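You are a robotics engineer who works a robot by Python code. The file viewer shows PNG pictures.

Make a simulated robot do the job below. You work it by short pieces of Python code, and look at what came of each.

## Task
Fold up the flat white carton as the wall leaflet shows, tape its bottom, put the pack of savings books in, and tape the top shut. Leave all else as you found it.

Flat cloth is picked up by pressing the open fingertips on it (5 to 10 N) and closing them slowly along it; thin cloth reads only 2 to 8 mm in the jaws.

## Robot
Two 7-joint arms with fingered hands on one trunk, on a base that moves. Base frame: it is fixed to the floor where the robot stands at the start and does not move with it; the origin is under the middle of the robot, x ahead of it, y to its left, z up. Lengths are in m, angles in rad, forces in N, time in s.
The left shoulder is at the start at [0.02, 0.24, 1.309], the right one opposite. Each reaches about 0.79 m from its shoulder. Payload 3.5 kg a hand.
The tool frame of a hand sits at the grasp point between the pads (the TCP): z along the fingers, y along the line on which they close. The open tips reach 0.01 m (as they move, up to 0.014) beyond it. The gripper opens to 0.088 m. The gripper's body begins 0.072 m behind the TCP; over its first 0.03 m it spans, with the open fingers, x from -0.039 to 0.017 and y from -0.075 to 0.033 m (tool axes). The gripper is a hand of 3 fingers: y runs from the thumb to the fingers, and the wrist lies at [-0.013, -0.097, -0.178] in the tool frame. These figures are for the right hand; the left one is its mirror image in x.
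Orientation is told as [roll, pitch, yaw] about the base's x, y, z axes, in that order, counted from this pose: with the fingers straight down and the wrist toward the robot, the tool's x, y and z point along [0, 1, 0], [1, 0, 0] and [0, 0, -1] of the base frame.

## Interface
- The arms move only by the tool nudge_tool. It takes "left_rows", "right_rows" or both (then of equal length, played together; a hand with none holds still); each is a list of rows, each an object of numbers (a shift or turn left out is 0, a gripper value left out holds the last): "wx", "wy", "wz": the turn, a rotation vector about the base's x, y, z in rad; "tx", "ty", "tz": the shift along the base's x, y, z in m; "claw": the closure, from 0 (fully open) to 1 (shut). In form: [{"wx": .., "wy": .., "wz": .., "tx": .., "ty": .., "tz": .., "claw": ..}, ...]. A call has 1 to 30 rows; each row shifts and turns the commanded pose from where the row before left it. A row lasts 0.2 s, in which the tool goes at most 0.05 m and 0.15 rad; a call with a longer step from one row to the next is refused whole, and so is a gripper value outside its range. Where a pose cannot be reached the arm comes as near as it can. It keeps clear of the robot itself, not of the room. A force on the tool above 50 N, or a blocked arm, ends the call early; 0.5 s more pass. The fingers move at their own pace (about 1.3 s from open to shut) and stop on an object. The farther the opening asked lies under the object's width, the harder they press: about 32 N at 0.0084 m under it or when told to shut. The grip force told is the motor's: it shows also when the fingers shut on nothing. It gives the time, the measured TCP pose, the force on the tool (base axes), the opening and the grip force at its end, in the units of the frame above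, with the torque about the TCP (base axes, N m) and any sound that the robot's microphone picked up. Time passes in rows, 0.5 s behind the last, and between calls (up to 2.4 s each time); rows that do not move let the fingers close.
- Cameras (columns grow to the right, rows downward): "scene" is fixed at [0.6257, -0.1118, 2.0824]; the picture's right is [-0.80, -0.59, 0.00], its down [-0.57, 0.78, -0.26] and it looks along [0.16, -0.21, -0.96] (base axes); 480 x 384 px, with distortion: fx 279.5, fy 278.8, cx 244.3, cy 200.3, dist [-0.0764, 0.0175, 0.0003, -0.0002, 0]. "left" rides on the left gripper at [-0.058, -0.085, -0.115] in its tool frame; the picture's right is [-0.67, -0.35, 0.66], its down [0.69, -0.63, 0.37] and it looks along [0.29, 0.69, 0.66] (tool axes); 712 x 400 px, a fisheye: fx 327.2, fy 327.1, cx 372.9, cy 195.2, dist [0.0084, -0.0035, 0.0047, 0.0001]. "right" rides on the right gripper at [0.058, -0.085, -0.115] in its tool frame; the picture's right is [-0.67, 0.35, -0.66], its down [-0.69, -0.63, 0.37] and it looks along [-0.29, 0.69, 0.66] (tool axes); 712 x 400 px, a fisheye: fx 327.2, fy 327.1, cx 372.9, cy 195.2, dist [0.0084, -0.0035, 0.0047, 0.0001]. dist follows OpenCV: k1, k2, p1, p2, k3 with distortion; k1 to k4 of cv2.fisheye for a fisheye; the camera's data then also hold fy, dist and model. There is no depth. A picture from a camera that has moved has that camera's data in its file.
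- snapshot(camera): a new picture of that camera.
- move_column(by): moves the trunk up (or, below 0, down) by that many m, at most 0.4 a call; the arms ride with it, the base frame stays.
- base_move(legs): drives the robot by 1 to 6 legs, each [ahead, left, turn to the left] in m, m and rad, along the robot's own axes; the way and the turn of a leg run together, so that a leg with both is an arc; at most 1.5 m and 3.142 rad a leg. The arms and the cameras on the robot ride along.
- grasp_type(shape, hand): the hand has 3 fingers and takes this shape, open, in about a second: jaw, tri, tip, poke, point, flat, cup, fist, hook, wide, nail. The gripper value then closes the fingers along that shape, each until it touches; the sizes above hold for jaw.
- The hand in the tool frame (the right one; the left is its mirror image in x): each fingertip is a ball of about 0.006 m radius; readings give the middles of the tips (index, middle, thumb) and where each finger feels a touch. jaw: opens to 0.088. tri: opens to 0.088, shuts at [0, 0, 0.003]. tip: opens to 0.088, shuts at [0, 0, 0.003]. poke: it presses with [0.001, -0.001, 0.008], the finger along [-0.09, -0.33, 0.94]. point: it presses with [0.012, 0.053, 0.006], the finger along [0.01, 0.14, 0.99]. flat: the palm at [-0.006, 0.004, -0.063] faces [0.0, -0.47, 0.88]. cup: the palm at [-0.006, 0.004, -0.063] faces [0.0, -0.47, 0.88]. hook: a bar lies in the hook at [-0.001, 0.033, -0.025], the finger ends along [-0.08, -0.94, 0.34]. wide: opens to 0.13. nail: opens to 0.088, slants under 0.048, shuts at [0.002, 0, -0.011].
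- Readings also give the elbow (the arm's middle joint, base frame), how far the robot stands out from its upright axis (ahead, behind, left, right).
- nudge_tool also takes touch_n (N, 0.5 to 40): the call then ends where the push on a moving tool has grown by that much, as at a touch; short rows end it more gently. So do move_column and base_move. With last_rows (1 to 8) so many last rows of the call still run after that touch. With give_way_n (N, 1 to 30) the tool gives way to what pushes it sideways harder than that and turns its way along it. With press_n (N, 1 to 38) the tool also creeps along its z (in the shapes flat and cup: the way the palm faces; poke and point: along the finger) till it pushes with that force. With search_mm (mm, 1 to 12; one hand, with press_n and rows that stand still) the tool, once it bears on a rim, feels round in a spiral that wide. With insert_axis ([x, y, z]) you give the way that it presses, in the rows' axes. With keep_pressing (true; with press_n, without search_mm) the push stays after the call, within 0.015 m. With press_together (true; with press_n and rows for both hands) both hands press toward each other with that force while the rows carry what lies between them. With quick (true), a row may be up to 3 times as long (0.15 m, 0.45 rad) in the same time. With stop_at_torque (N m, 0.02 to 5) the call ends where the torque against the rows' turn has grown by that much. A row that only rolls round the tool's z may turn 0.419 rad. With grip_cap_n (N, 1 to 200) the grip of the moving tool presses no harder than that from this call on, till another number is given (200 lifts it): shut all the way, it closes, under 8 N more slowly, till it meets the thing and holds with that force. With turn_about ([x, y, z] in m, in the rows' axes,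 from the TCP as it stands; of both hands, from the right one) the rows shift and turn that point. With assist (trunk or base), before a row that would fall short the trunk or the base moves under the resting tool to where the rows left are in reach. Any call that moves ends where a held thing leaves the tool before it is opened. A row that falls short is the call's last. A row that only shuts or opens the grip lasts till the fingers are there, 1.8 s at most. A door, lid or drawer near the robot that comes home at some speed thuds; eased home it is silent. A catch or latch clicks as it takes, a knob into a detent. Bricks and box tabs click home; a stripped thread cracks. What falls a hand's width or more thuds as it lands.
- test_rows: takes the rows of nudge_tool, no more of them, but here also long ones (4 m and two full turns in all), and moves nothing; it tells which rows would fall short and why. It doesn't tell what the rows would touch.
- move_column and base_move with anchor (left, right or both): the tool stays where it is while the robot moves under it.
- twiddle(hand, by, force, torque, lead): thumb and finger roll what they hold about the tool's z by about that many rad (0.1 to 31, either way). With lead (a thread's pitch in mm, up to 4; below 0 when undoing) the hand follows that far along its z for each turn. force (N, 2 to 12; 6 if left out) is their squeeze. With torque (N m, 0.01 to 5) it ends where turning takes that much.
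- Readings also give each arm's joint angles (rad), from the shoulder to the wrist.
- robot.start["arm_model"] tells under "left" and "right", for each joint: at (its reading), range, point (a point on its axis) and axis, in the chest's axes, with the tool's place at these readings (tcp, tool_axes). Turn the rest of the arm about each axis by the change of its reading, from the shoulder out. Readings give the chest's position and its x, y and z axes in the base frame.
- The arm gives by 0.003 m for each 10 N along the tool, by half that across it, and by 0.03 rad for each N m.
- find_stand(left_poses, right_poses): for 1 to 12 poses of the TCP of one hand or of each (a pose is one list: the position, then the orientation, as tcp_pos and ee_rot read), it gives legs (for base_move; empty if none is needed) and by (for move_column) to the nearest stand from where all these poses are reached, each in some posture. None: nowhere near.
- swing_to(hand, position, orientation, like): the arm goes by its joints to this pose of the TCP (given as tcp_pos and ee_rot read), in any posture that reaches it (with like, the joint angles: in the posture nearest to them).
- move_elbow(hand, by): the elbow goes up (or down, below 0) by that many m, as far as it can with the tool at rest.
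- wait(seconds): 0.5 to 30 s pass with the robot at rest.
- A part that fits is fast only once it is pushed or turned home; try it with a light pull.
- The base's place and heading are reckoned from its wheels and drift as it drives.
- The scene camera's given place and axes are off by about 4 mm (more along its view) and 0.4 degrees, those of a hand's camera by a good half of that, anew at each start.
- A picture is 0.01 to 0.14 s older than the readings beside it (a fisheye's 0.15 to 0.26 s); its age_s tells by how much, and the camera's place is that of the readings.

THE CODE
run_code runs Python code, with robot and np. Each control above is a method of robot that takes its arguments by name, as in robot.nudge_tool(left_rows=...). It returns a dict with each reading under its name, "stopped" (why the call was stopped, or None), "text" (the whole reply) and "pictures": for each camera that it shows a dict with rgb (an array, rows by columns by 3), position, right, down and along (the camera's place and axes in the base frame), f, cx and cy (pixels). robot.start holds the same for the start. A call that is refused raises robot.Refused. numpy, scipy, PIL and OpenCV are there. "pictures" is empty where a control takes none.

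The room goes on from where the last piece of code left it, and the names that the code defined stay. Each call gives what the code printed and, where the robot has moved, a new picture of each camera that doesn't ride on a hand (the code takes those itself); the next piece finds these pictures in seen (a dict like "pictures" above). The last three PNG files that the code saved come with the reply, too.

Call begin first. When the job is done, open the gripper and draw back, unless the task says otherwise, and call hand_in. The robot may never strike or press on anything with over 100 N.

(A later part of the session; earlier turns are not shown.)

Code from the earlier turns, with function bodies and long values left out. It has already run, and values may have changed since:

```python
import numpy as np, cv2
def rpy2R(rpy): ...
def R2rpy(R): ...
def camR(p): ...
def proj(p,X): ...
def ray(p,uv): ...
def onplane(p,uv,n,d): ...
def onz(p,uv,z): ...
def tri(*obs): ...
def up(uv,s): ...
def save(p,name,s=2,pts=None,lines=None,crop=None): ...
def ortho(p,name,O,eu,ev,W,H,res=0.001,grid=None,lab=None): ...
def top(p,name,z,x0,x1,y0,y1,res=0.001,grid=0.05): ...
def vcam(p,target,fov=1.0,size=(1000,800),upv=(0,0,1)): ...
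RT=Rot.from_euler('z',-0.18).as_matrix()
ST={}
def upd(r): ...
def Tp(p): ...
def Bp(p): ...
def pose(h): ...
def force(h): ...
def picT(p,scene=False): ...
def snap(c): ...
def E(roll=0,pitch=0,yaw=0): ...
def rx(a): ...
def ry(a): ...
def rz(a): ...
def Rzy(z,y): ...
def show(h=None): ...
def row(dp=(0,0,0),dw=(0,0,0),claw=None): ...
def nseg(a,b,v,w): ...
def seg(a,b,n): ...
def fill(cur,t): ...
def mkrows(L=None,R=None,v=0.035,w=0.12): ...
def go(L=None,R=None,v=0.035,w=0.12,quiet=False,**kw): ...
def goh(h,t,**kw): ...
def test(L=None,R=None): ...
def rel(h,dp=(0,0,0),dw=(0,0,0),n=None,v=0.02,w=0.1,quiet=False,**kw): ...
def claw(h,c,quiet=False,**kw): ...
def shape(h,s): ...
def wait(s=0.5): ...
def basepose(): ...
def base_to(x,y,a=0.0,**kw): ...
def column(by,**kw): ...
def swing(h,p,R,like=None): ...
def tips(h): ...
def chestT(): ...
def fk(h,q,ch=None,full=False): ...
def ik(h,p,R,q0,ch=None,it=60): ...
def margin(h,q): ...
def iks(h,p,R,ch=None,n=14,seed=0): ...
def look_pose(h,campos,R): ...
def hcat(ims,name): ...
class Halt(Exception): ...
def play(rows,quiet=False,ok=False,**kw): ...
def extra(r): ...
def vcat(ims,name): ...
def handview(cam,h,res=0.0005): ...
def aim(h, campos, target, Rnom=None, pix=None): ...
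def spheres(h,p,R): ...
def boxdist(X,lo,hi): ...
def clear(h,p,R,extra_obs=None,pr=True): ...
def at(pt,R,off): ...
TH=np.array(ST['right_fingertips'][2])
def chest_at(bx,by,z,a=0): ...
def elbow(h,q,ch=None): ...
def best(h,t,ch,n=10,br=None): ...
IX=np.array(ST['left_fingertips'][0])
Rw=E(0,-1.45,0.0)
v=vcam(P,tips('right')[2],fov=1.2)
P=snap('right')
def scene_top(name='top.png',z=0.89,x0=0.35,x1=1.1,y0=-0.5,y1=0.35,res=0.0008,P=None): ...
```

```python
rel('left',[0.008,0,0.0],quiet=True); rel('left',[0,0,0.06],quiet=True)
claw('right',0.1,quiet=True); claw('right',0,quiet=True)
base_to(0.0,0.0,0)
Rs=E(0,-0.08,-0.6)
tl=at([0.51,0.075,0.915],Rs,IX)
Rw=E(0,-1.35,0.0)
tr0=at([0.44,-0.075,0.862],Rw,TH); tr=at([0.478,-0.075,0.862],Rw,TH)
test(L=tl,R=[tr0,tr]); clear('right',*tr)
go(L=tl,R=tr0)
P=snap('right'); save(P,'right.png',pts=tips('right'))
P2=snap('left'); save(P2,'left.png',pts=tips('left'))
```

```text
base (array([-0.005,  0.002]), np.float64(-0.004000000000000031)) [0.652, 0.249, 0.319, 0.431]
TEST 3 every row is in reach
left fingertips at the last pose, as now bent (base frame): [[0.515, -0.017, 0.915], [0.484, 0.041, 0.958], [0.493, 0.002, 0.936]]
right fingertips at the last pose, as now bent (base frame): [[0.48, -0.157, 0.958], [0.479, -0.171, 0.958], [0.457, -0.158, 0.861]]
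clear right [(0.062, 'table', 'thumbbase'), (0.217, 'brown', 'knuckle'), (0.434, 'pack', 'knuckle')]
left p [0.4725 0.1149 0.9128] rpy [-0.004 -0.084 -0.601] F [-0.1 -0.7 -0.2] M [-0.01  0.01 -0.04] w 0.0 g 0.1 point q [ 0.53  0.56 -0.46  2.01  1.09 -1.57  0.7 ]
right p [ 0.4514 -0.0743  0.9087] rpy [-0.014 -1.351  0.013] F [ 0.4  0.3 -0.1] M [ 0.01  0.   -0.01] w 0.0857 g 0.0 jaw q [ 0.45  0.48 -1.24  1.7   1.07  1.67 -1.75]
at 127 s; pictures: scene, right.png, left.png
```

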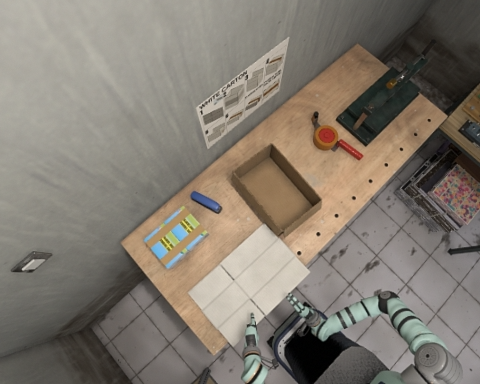

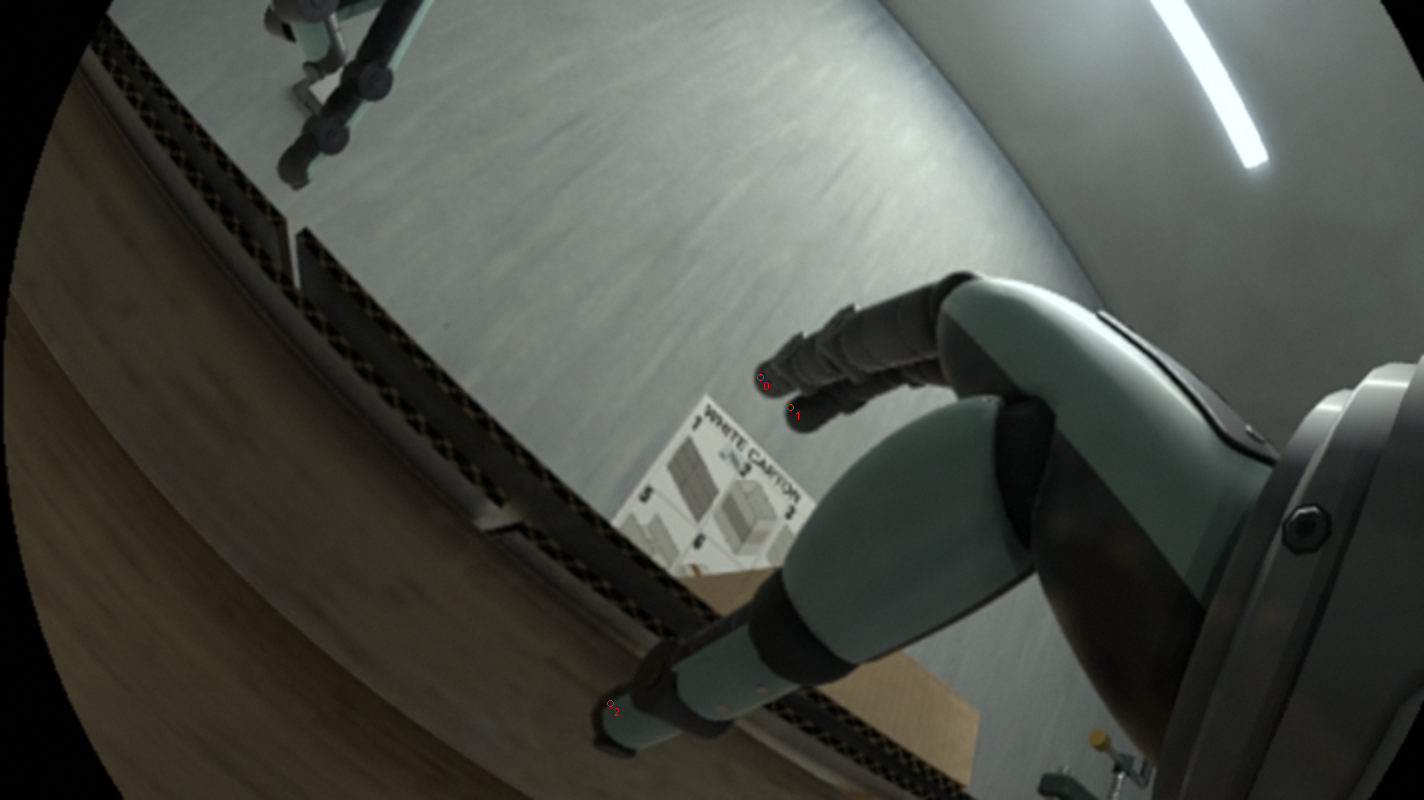

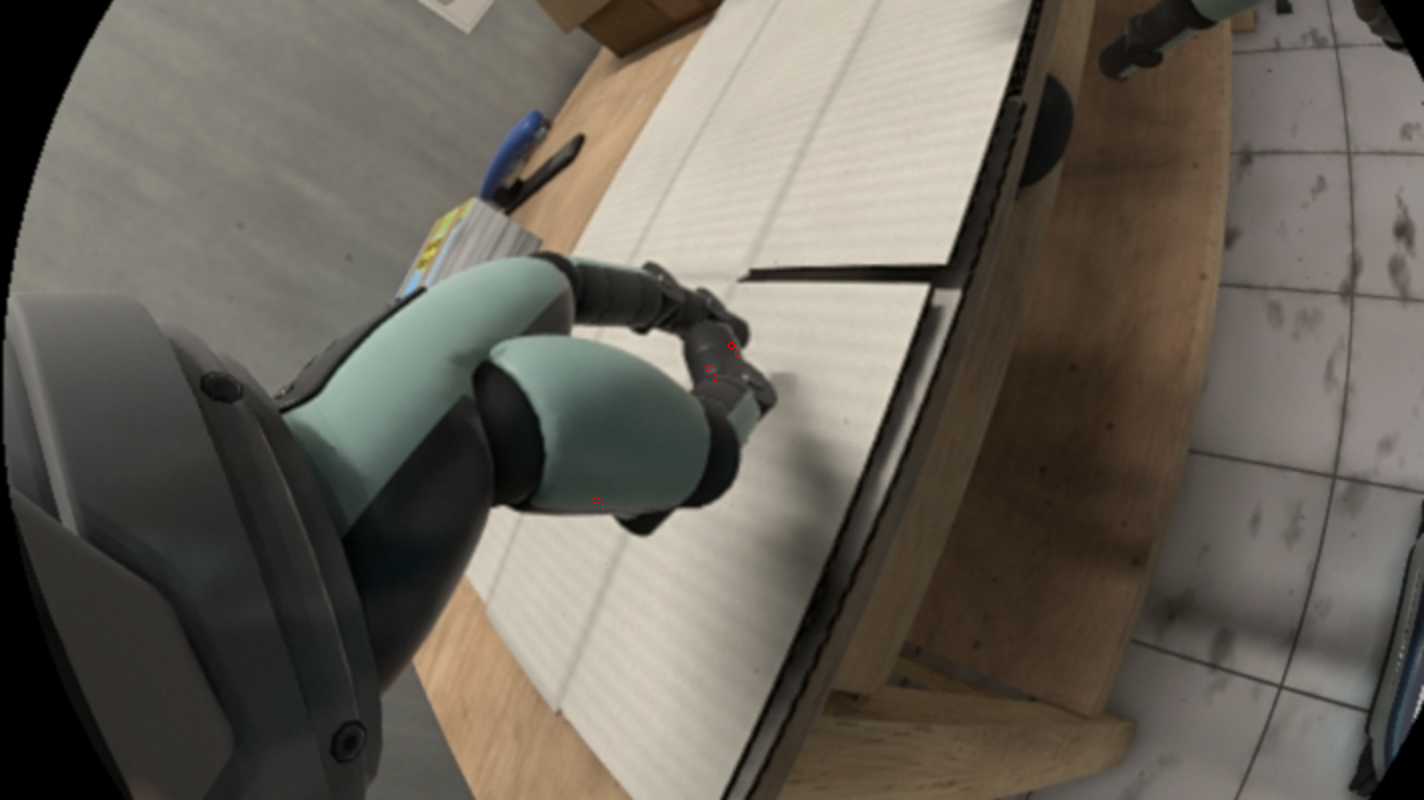

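```python
print(onplane(P,up((503,500),2),[1,0,0],0.463),onplane(P,up((520,525),2),[1,0,0],0.463),onplane(P,up((303,232),2),[1,0,0],0.463))
def mf(s=1.5):
    r=upd(robot.wait(seconds=s)); return RT.T@np.array(r['left_mean force']),RT.T@np.array(r['right_mean force'])
print(mf())
rel('left',[0,0,-0.03],v=0.003,touch_n=5); print(tips('left')[0]); print(mf())
go(R=at([0.48,-0.075,0.865],Rw,TH),v=0.01,quiet=True)
for i in range(4):
    rel('right',[0,0,0.01],v=0.004,quiet=True); print(tips('right')[2],mf())
P=snap('right'); save(P,'right.png',pts=tips('right'))
P2=snap('left'); save(P2,'left.png',pts=tips('left'))
```

```text
[ 0.463  -0.0362  0.8825] [ 0.463  -0.0427  0.8808] [0.463  0.0389 0.8932]
(array([ 0.025 , -0.0259, -0.01  ]), array([ 0.0286, -0.1574,  0.17  ]))
   >> left_touch: [[-0.0115, 0.0532, 0.0039], -, -] | stopped in row 9 (left hand): the force on the tool changed by as much as was asked; the commanded pose now lies on the row's line, as far along as the tool got
left p [0.472  0.1163 0.8927] rpy [-0.006 -0.086 -0.601] F [ 0.2 -0.3  2.3] M [-0.1  -0.07  0.01] w 0.0806 g 0.0 point q [ 0.49  0.55 -0.48  1.97  1.03 -1.5   0.64]
[0.5096 0.0776 0.8975]
(array([0.6609, 0.2219, 2.44  ]), array([ 0.3175, -0.1252, -0.16  ]))
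[ 0.479  -0.0757  0.8724] (array([0.0715, 0.6127, 2.82  ]), array([-0.0384, -0.4034, -1.9   ]))
[ 0.4786 -0.0741  0.8852] (array([0.1654, 0.2639, 4.58  ]), array([ 0.0859,  0.0868, -3.26  ]))
[ 0.4783 -0.0738  0.8968] (array([-0.3937,  0.711 ,  8.43  ]), array([ 0.4784,  0.5546, -5.36  ]))
[ 0.4784 -0.0739  0.9049] (array([-0.8865,  1.1295, 12.07  ]), array([ 0.9113,  0.5216, -7.07  ]))
at 145 s; pictures: scene, right.png, left.png
```

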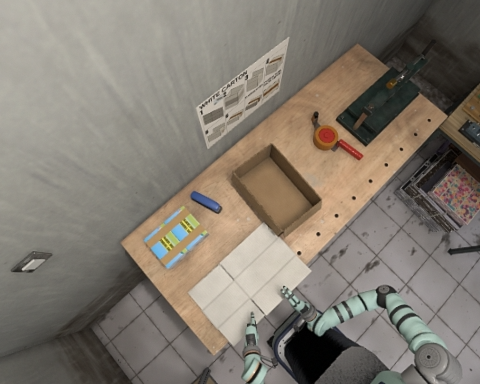

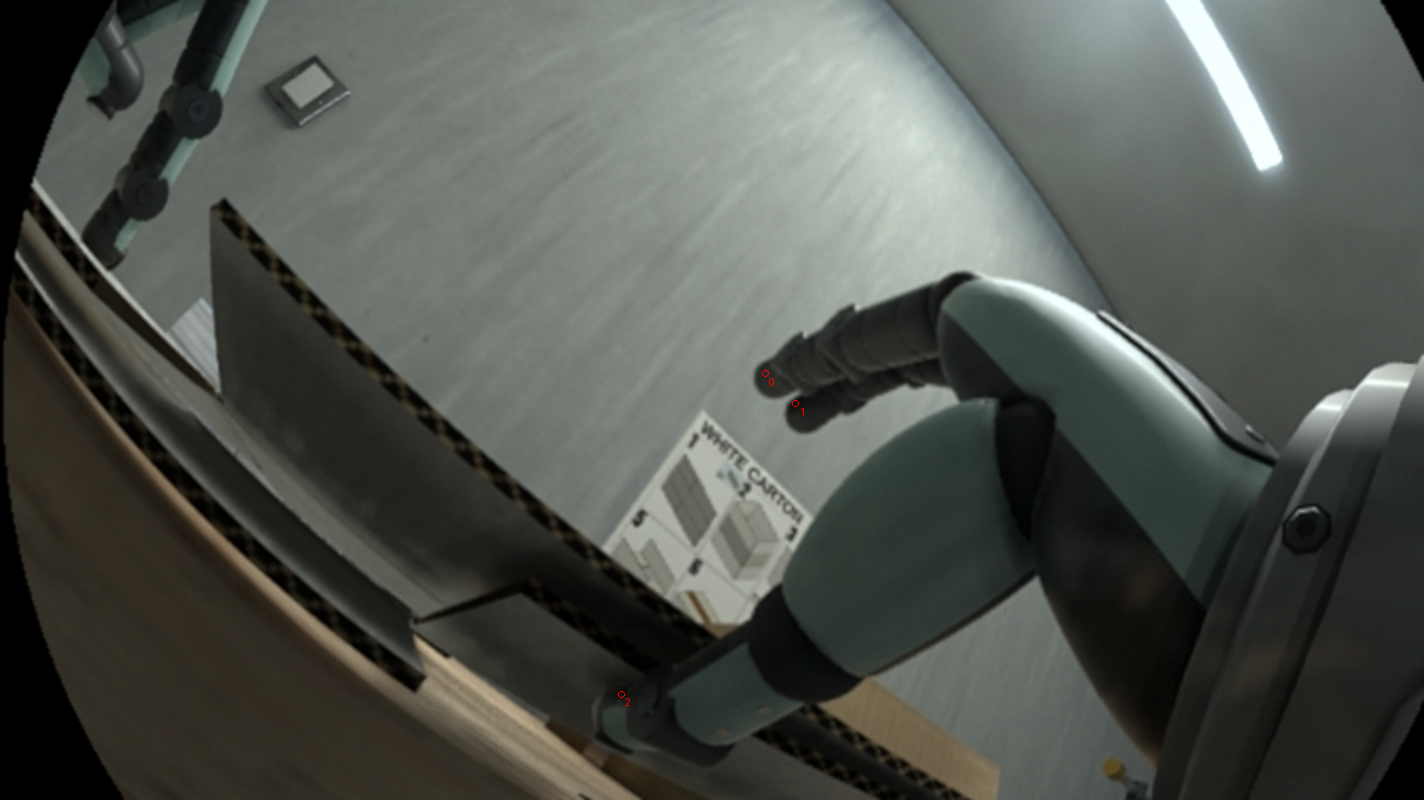

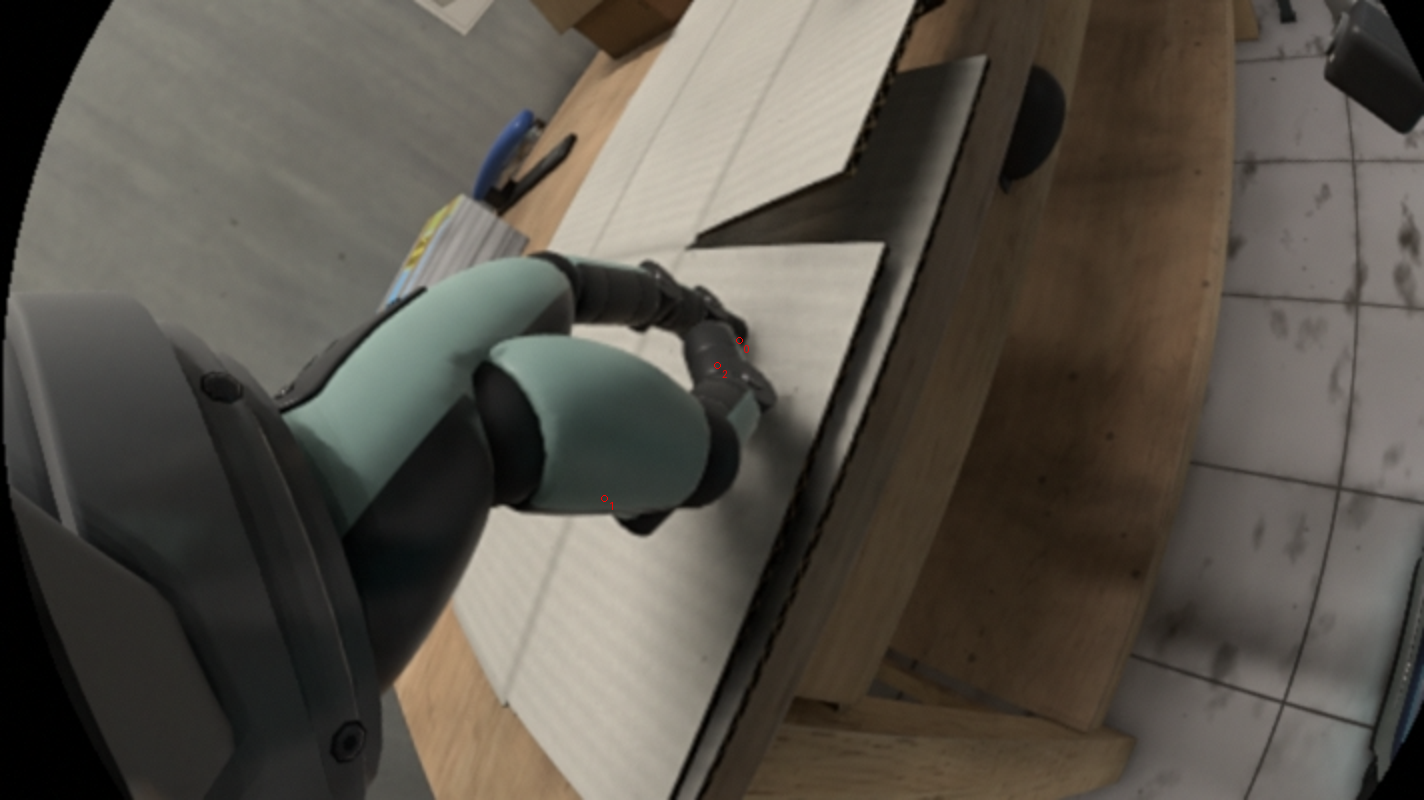

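```python
for i in range(4):
    rel('right',[0.001,0.015,0.0],v=0.004,quiet=True); print(tips('right')[2],mf(1))
P=snap('right'); save(P,'right.png',pts=tips('right'))
P2=snap('left'); save(P2,'left.png',pts=tips('left'))
```

```text
[ 0.4789 -0.066   0.9041] (array([ 1.1542,  3.2085, 13.48  ]), array([-1.4527, -4.9196, -7.38  ]))
[ 0.4792 -0.0447  0.9028] (array([ 1.5369,  4.3454, 11.66  ]), array([-2.4447, -4.663 , -7.41  ]))
[ 0.4808 -0.03    0.9075] (array([-0.6208,  0.6189,  5.9   ]), array([ 0.4348, -0.4901, -3.63  ]))
[ 0.482  -0.0162  0.9057] (array([0.4354, 1.3498, 4.58  ]), array([-0.599 , -2.0707, -3.27  ]))
at 156 s; pictures: scene, right.png, left.png
```

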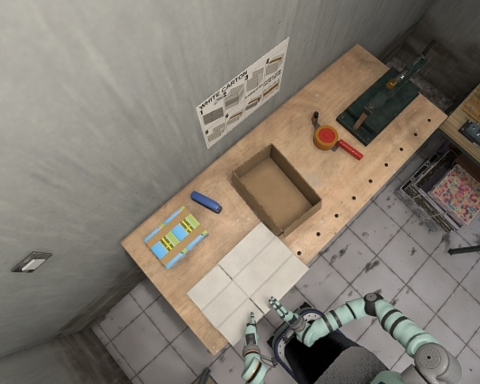

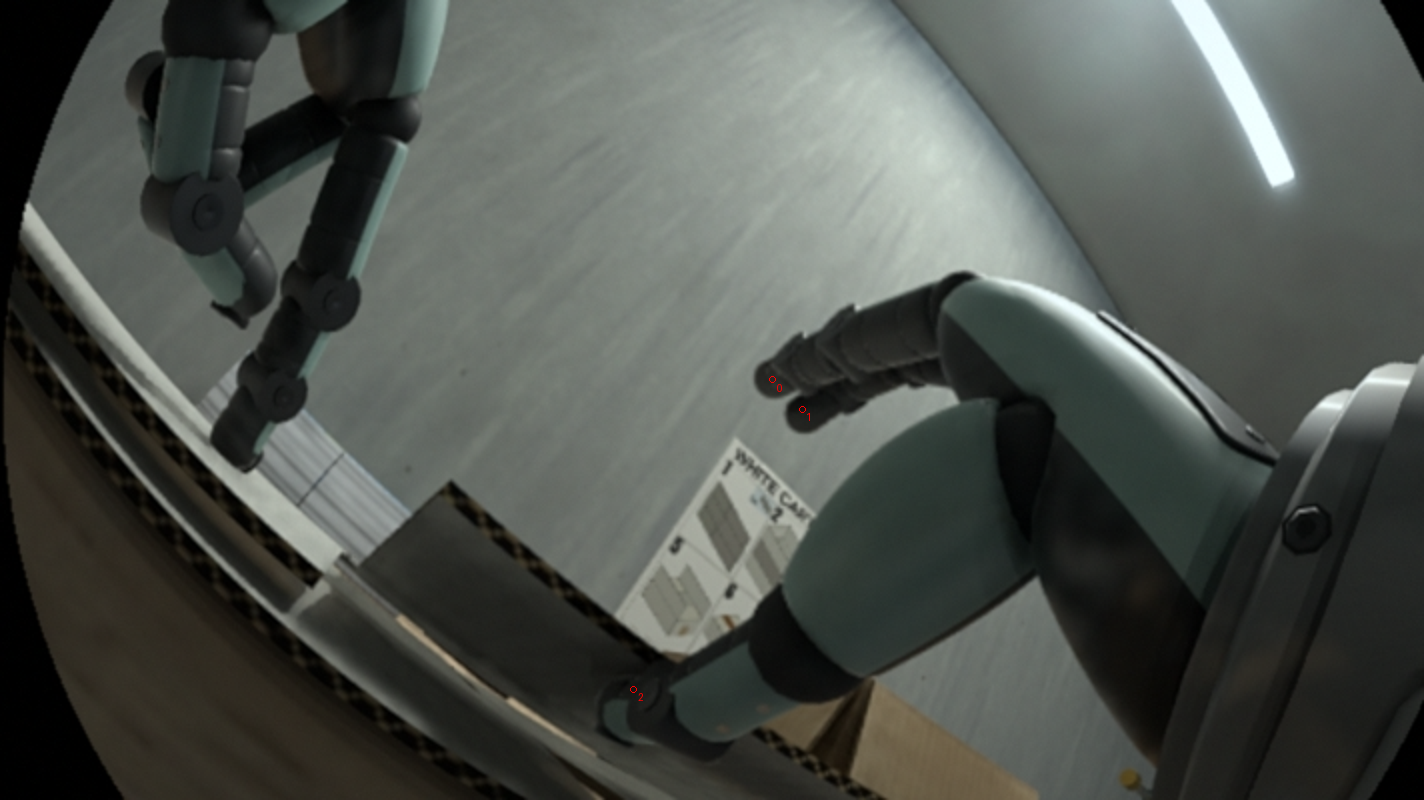

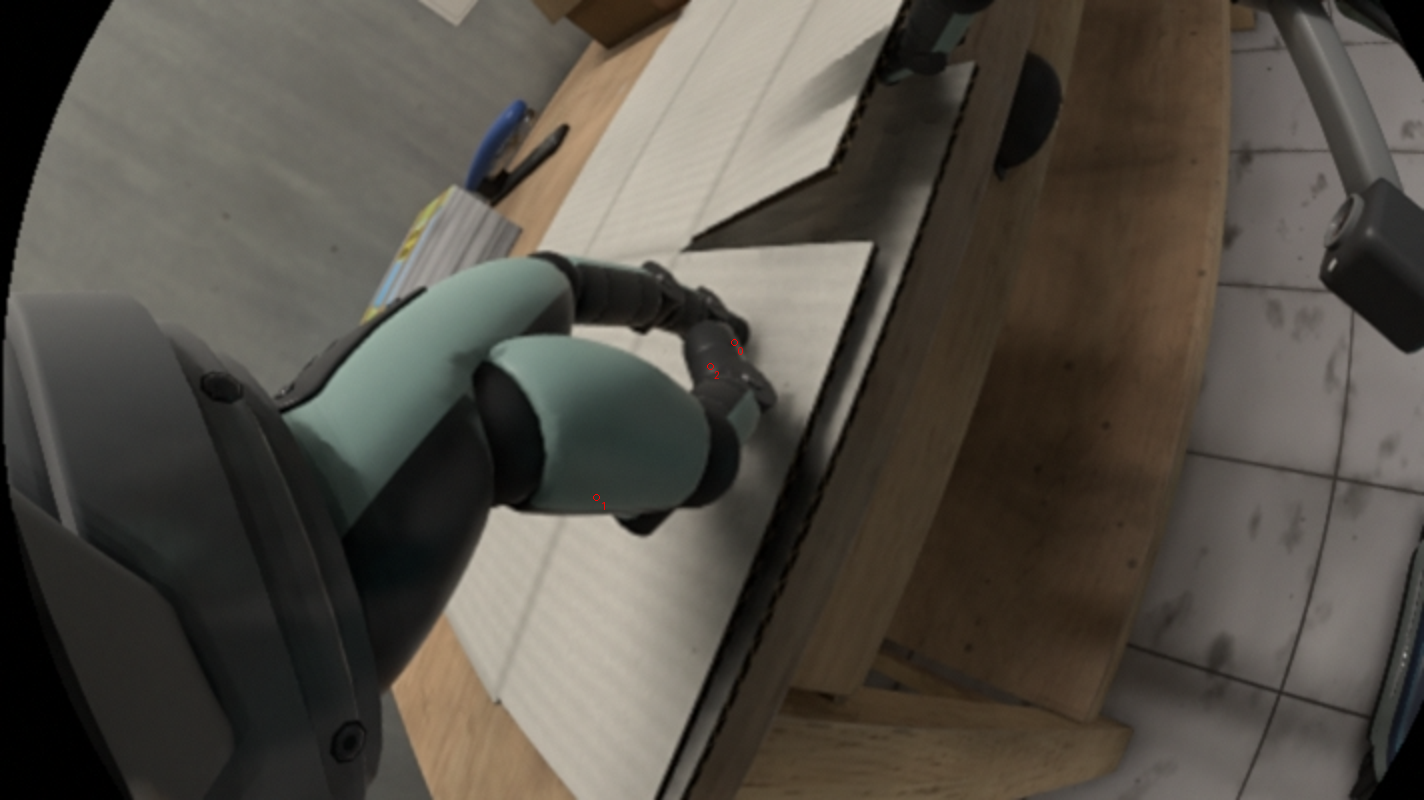

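```python
rel('left',[0,0,-0.003],n=2,quiet=True)
def thumb_pt(a,r=0.075,y=0.0): return np.array([0.555-r*np.cos(a)-0.008*np.sin(a),y,0.894+r*np.sin(a)-0.008*np.cos(a)])
for deg in [18,25,33,41,50]:
    go(R=at(thumb_pt(np.radians(deg),y=-0.005),Rw,TH),v=0.005,quiet=True); print(deg,tips('right')[2],mf(1))
P=snap('right'); save(P,'right.png',pts=tips('right'))
P2=snap('left'); save(P2,'left.png',pts=tips('left'))
```

```text
18 [ 0.4797 -0.0056  0.9105] (array([-0.6791,  1.8889,  8.91  ]), array([-1.3127, -2.1701, -4.24  ]))
25 [ 0.4851 -0.0052  0.9195] (array([0.6214, 1.6682, 8.    ]), array([-0.878 , -2.3247, -4.84  ]))
33 [ 0.4869 -0.004   0.9279] (array([1.7646, 0.6362, 7.89  ]), array([-1.5525, -1.858 , -4.72  ]))
41 [ 0.4927 -0.003   0.9379] (array([1.9847, 0.4323, 8.67  ]), array([-1.8871, -1.248 , -4.81  ]))
50 [ 0.4988 -0.0041  0.9468] (array([ 2.2603, -0.3002,  8.73  ]), array([-2.7199, -0.3018, -3.96  ]))
at 170 s; pictures: scene, right.png, left.png
```

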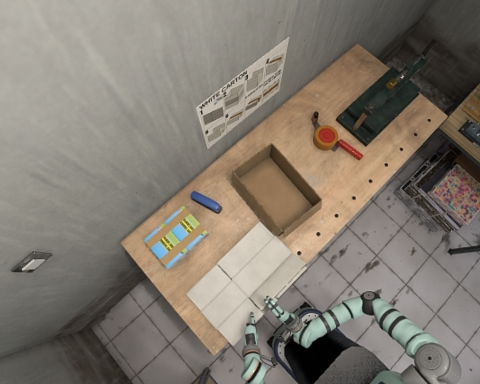

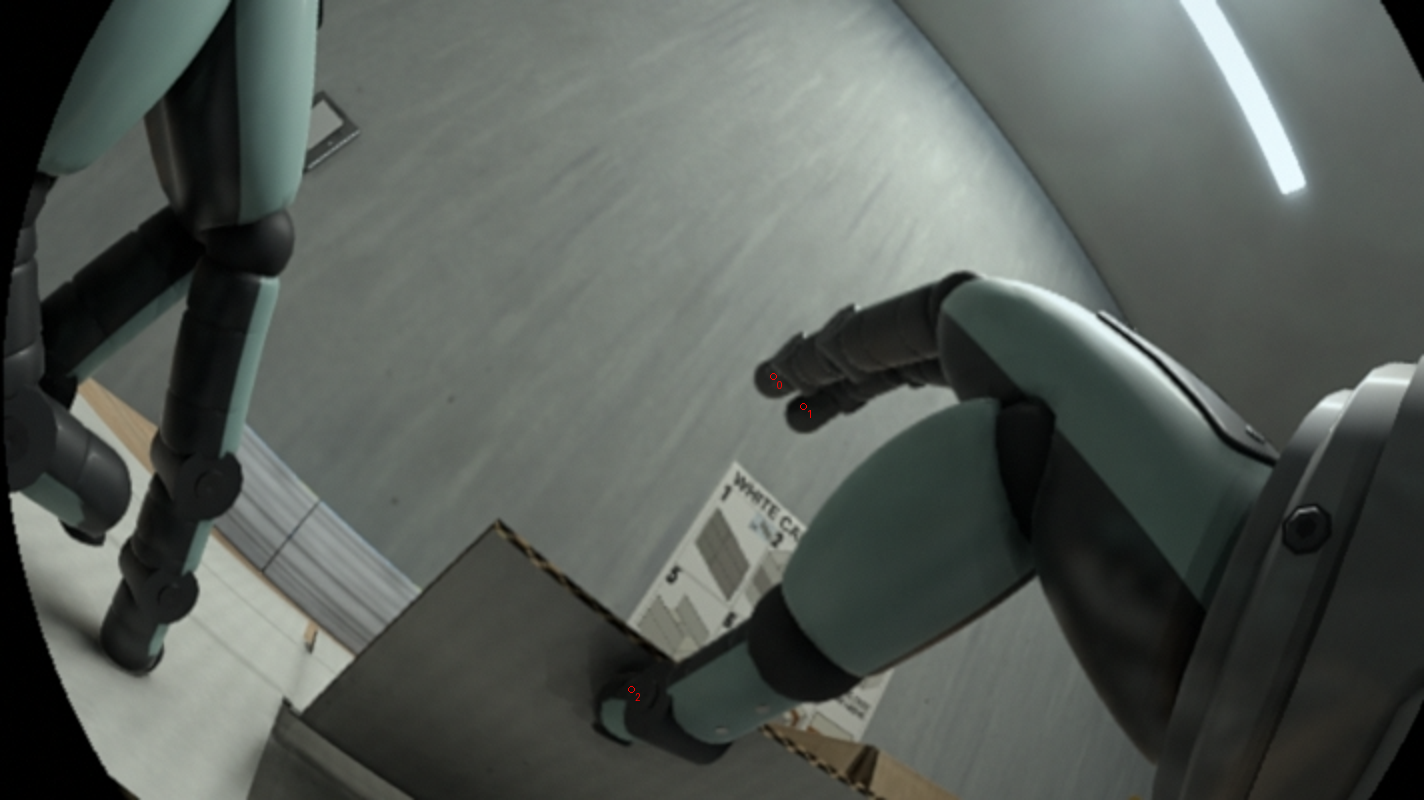

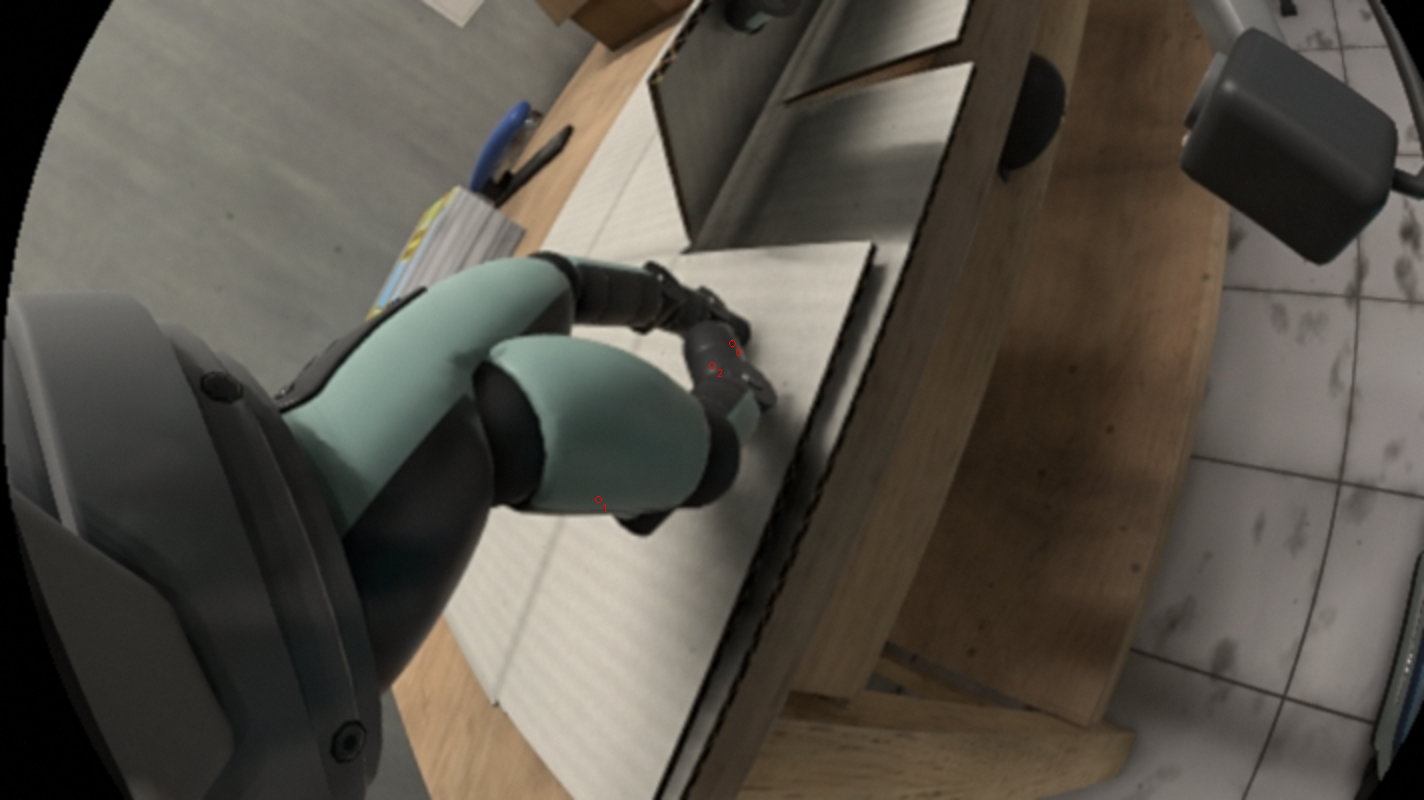

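```python
Pa=P2
for deg in [42,34,26,18]:
    go(R=at(thumb_pt(np.radians(deg),y=-0.01),Rw,TH),v=0.005,quiet=True); print(deg,tips('right')[2],mf(1))
go(R=at([0.44,-0.04,0.91],Rw,TH),v=0.01,quiet=True)
P=snap('right'); save(P,'right.png',pts=tips('right'))
P2=snap('left'); save(P2,'left.png',pts=tips('left'))
print(onplane(Pa,up((652,80),2),[0,1,0],0.039))
```

```text
42 [ 0.4935 -0.0083  0.9393] (array([ 2.7559, -0.9012,  8.47  ]), array([-1.0824,  1.1447, -2.4   ]))
34 [ 0.4882 -0.0113  0.9313] (array([ 2.0519, -0.4398,  7.99  ]), array([-0.7218, -0.2228, -1.    ]))
26 [ 0.4859 -0.0087  0.9253] (array([1.3559, 0.0333, 7.51  ]), array([-0.0027, -0.1529, -0.56  ]))
18 [ 0.4809 -0.0067  0.9085] (array([0.7951, 0.6021, 7.59  ]), array([-0.0572, -0.0206,  0.12  ]))
[0.492  0.039  0.9608]
at 181 s; pictures: scene, right.png, left.png
```

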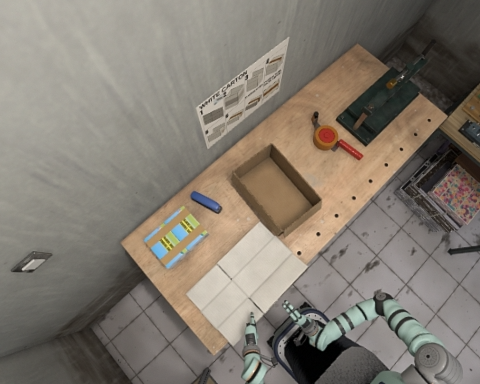

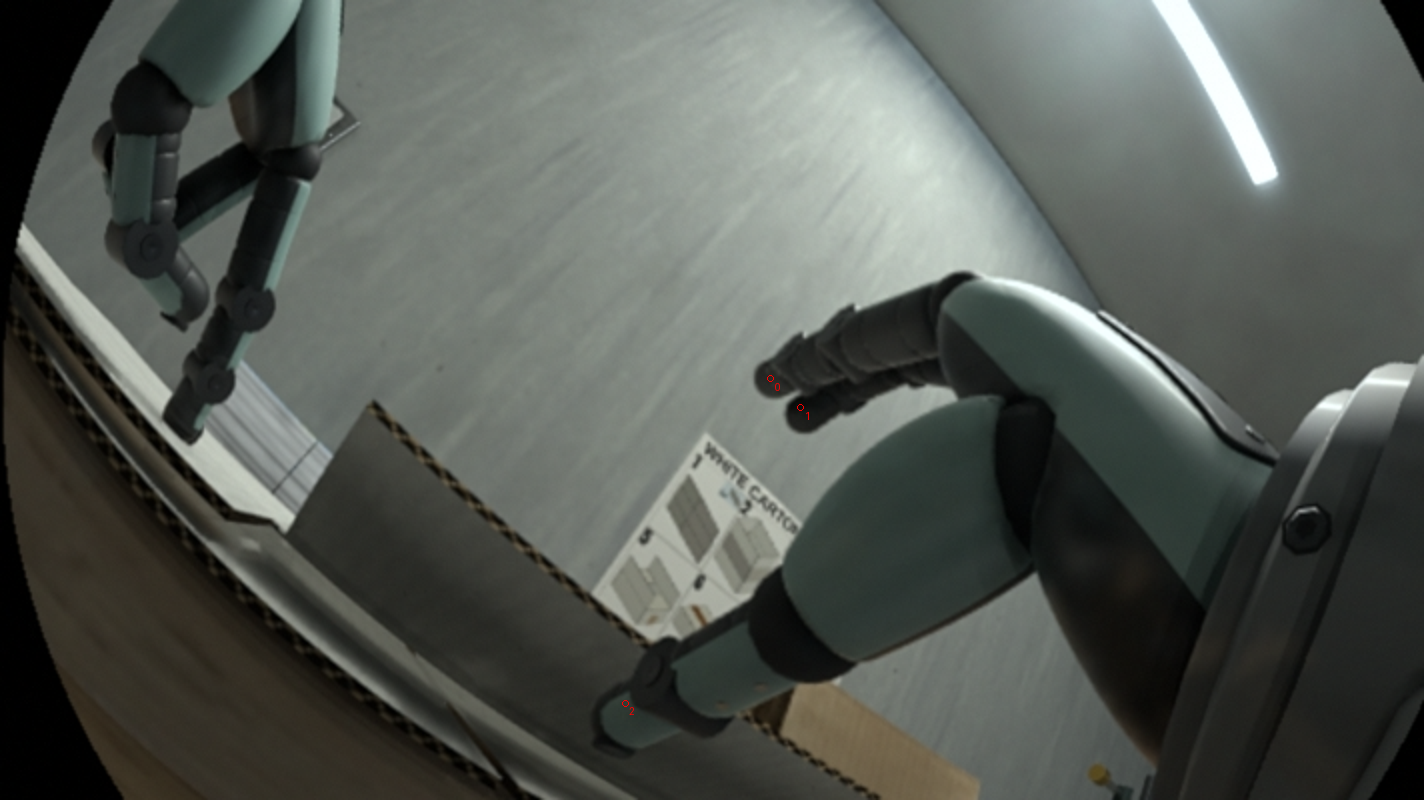

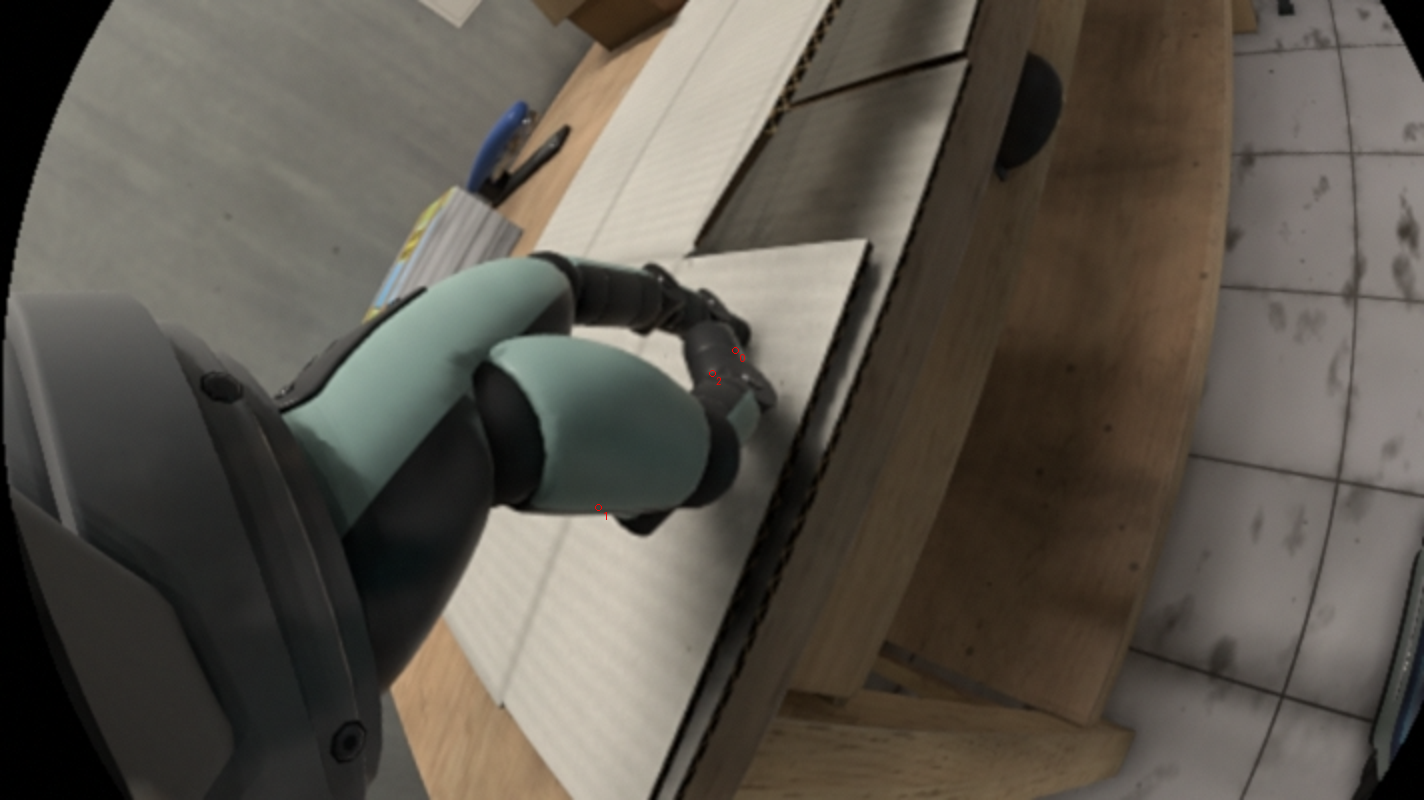

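```python
print('corner',tri((P,up((373,401),2)),(P2,up((768,133),2))))
print('crease end',tri((P,up((289,533),2)),(P2,up((695,253),2))))
print('bot corner',onz(P2,up((967,60),2),0.883),'top short corner',onz(P2,up((867,240),2),0.891))
fa=np.radians(25)
Rp=E(0,-np.pi/2+fa,0)
pr=np.array([0.555-0.055*np.cos(fa),-0.175,0.892+0.055*np.sin(fa)])
def arc(th,th0=np.radians(2.5),w=0.175): return np.array([0,w*(np.cos(th0)-np.cos(th)),w*(np.sin(th)-np.sin(th0))])
Rl=E(0,-np.pi/2+0.05,-0.3); plp=np.array([0.481,0.005,0.8815])
clear('right',pr,Rp); clear('left',plp,Rl)
test(R=[(pr-Rp[:,2]*0.07,Rp),(pr,Rp)]+[(pr+arc(np.radians(a)),Rp) for a in(30,60,90,115)],L=[([0.42,0.12,0.95],E(0,-0.8,-0.3)),(plp-[0.04,0,0],Rl),(plp,Rl)])
```

```text
corner (array([0.4792, 0.0357, 0.933 ]), array([0.0009, 0.0009]))
crease end (array([0.5637, 0.0366, 0.8919]), array([0.0006, 0.0006]))
bot corner [ 0.4757 -0.0433  0.883 ] top short corner [0.4803 0.0372 0.891 ]
clear right [(0.055, 'table', 'thumbbase'), (0.154, 'brown', 'knuckle'), (0.425, 'stapler', 'knuckle')]
clear left [(0.06, 'table', 'thumbbase'), (0.289, 'brown', 'thumbbase'), (0.437, 'pack', 'thumbbase')]
TEST 10 every row is in reach
left fingertips at the last pose, as now bent (base frame): [[0.472, -0.094, 0.93], [0.435, -0.052, 0.875], [0.449, -0.084, 0.906]]
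right fingertips at the last pose, as now bent (base frame): [[0.535, -0.017, 1.108], [0.534, -0.031, 1.108], [0.492, -0.014, 1.018]]
at 181 s; pictures: scene
```

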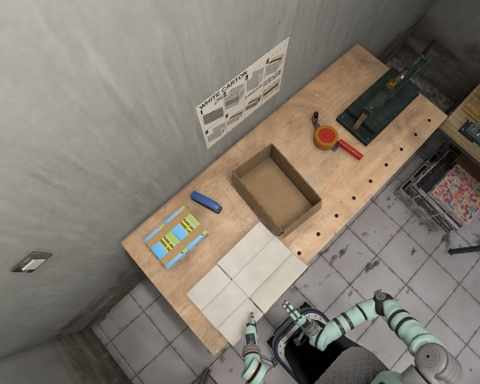

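```python
claw('right',0.7,quiet=True)
pr=np.array([0.563-0.055*np.cos(fa),-0.17,0.893+0.055*np.sin(fa)])
go(R=(pr-Rp[:,2]*0.07,Rp),v=0.02)
Q=snap('right'); save(Q,'right.png',pts=[pr,[0.479,0.036,0.933],[0.479,-0.215,0.933],[0.564,-0.215,0.892],[0.495,-0.25,0.88],[0.495,-0.1,0.88]])
S=scene_top()
print(ST['right_fingertips'])
```

```text
>> left_touch: [[-0.0125, 0.0538, 0.0042], -, -]
right p [ 0.4513 -0.1707  0.9432] rpy [-0.018 -1.134  0.019] F [ 0.1  0.6 -0.1] M [0.   0.   0.04] w 0.0261 g 0.1 jaw q [ 0.43  0.87 -1.16  2.1   1.48  1.55 -1.79]
[[0.0055, 0.0192, 0.0036], [-0.009, 0.0191, 0.0024], [0.0001, -0.0204, 0.0031]]
at 185 s; pictures: scene, right.png, top.png
```

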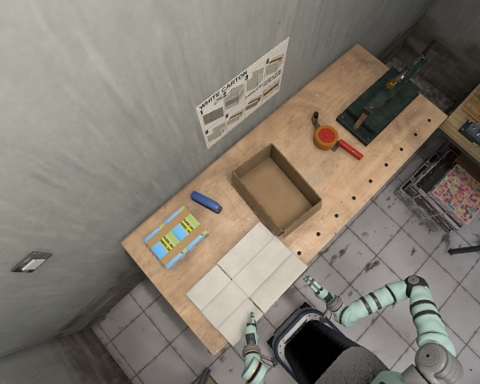

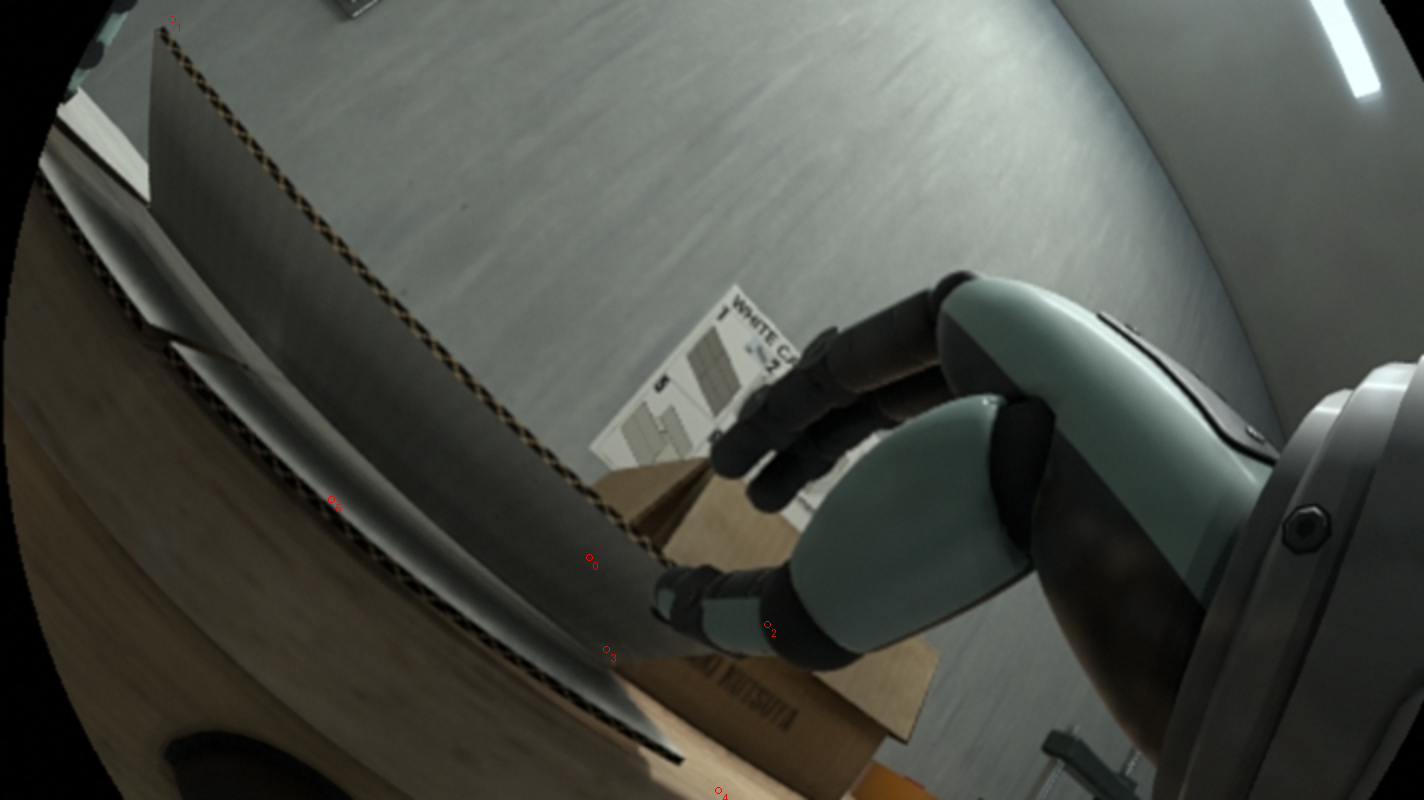

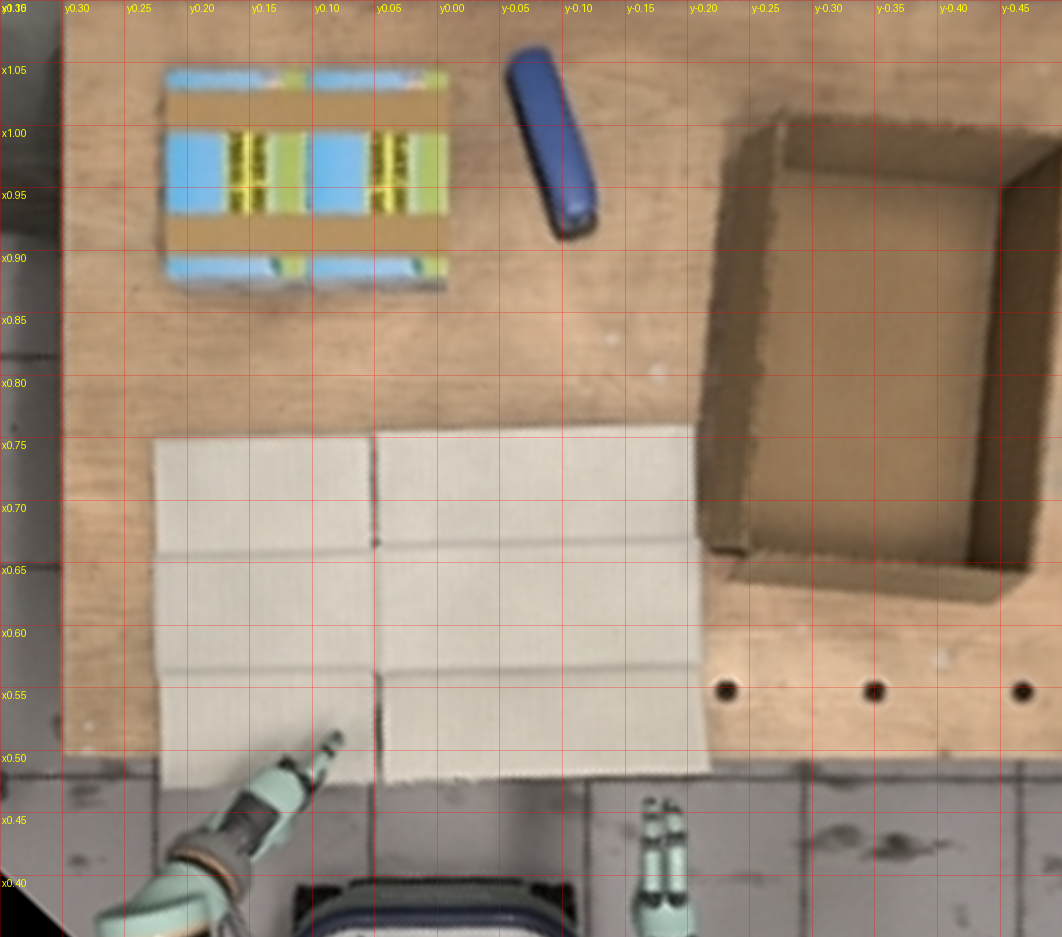

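```python
pr=np.array([0.567-0.055*np.cos(fa),-0.17,0.892+0.055*np.sin(fa)])
go(R=(pr+Rp[:,1]*0.004,Rp),v=0.01,touch_n=4)
claw('right',1,grip_cap_n=22)
print(ST['right_fingertips'])
rel('left',[0,0,0.05],quiet=True)
rel('right',[-0.03,0.025,-0.003],v=0.008)
go(L=([0.40,0.14,0.97],E(0,-0.8,-0.3)))
shape('left','jaw'); claw('left',0.65,quiet=True)
Q=snap('left'); save(Q,'left.png')
S=scene_top()
```

```text
>> left_touch: [[-0.0131, 0.0545, 0.0045], -, -]
right p [ 0.5185 -0.1698  0.9197] rpy [-0.002 -1.13   0.003] F [ 0.2 -0.3 -0.4] M [ 0.   -0.02  0.07] w 0.0261 g 0.1 jaw q [ 0.57  0.8  -1.18  1.84  1.58  1.46 -1.62]
   >> left_mean force: [0.32, 1.03, 7.73] | left_touch: [[-0.0139, 0.0549, 0.0049], -, -] | right_mean force: [0.08, 0.13, -0.4] | right_touch: [[0.005, -0.0019, 0.0019], [-0.0119, -0.0025, 0.0017], [-0.0004, -0.0061, 0.0012]]
right p [ 0.5186 -0.1694  0.9197] rpy [ 0.008 -1.132 -0.008] F [0.1 0.4 0.4] M [-0.01 -0.05 -0.02] w 0.0006 g 22.1 jaw q [ 0.57  0.8  -1.18  1.84  1.57  1.47 -1.62]
[[0.0054, 0.0014, 0.0023], [-0.0113, 0.002, 0.0024], [0.0004, -0.0096, 0.0007]]
   >> right_touch: [[0.0042, -0.0005, 0.002], [-0.0065, -0.0023, 0.0024], [0.0006, -0.0052, 0.0012]]
right p [ 0.4881 -0.144   0.9164] rpy [ 0.006 -1.131 -0.013] F [ 0.4 -0.1  1.7] M [ 0.02 -0.02 -0.03] w 0.0021 g 22.2 jaw q [ 0.52  0.74 -1.19  1.9   1.5   1.54 -1.73]
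   >> right_touch: [[0.0031, -0.0003, 0.001], [-0.0095, -0.0017, 0.0017], [0.0004, -0.0046, 0.002]]
left p [0.3984 0.141  0.9708] rpy [ 0.007 -0.797 -0.301] F [-0.4  0.7  0.3] M [-0.03  0.05  0.  ] w 0.0002 g 0.0 point q [-0.14  0.42 -0.4   2.45  0.01 -0.79  0.67]
   >> right_touch: [[0.0032, -0.001, 0.0025], [-0.0111, -0.0017, 0.0022], [-0.0002, -0.0055, 0.0013]]
at 198 s; pictures: scene, left.png, top.png
```

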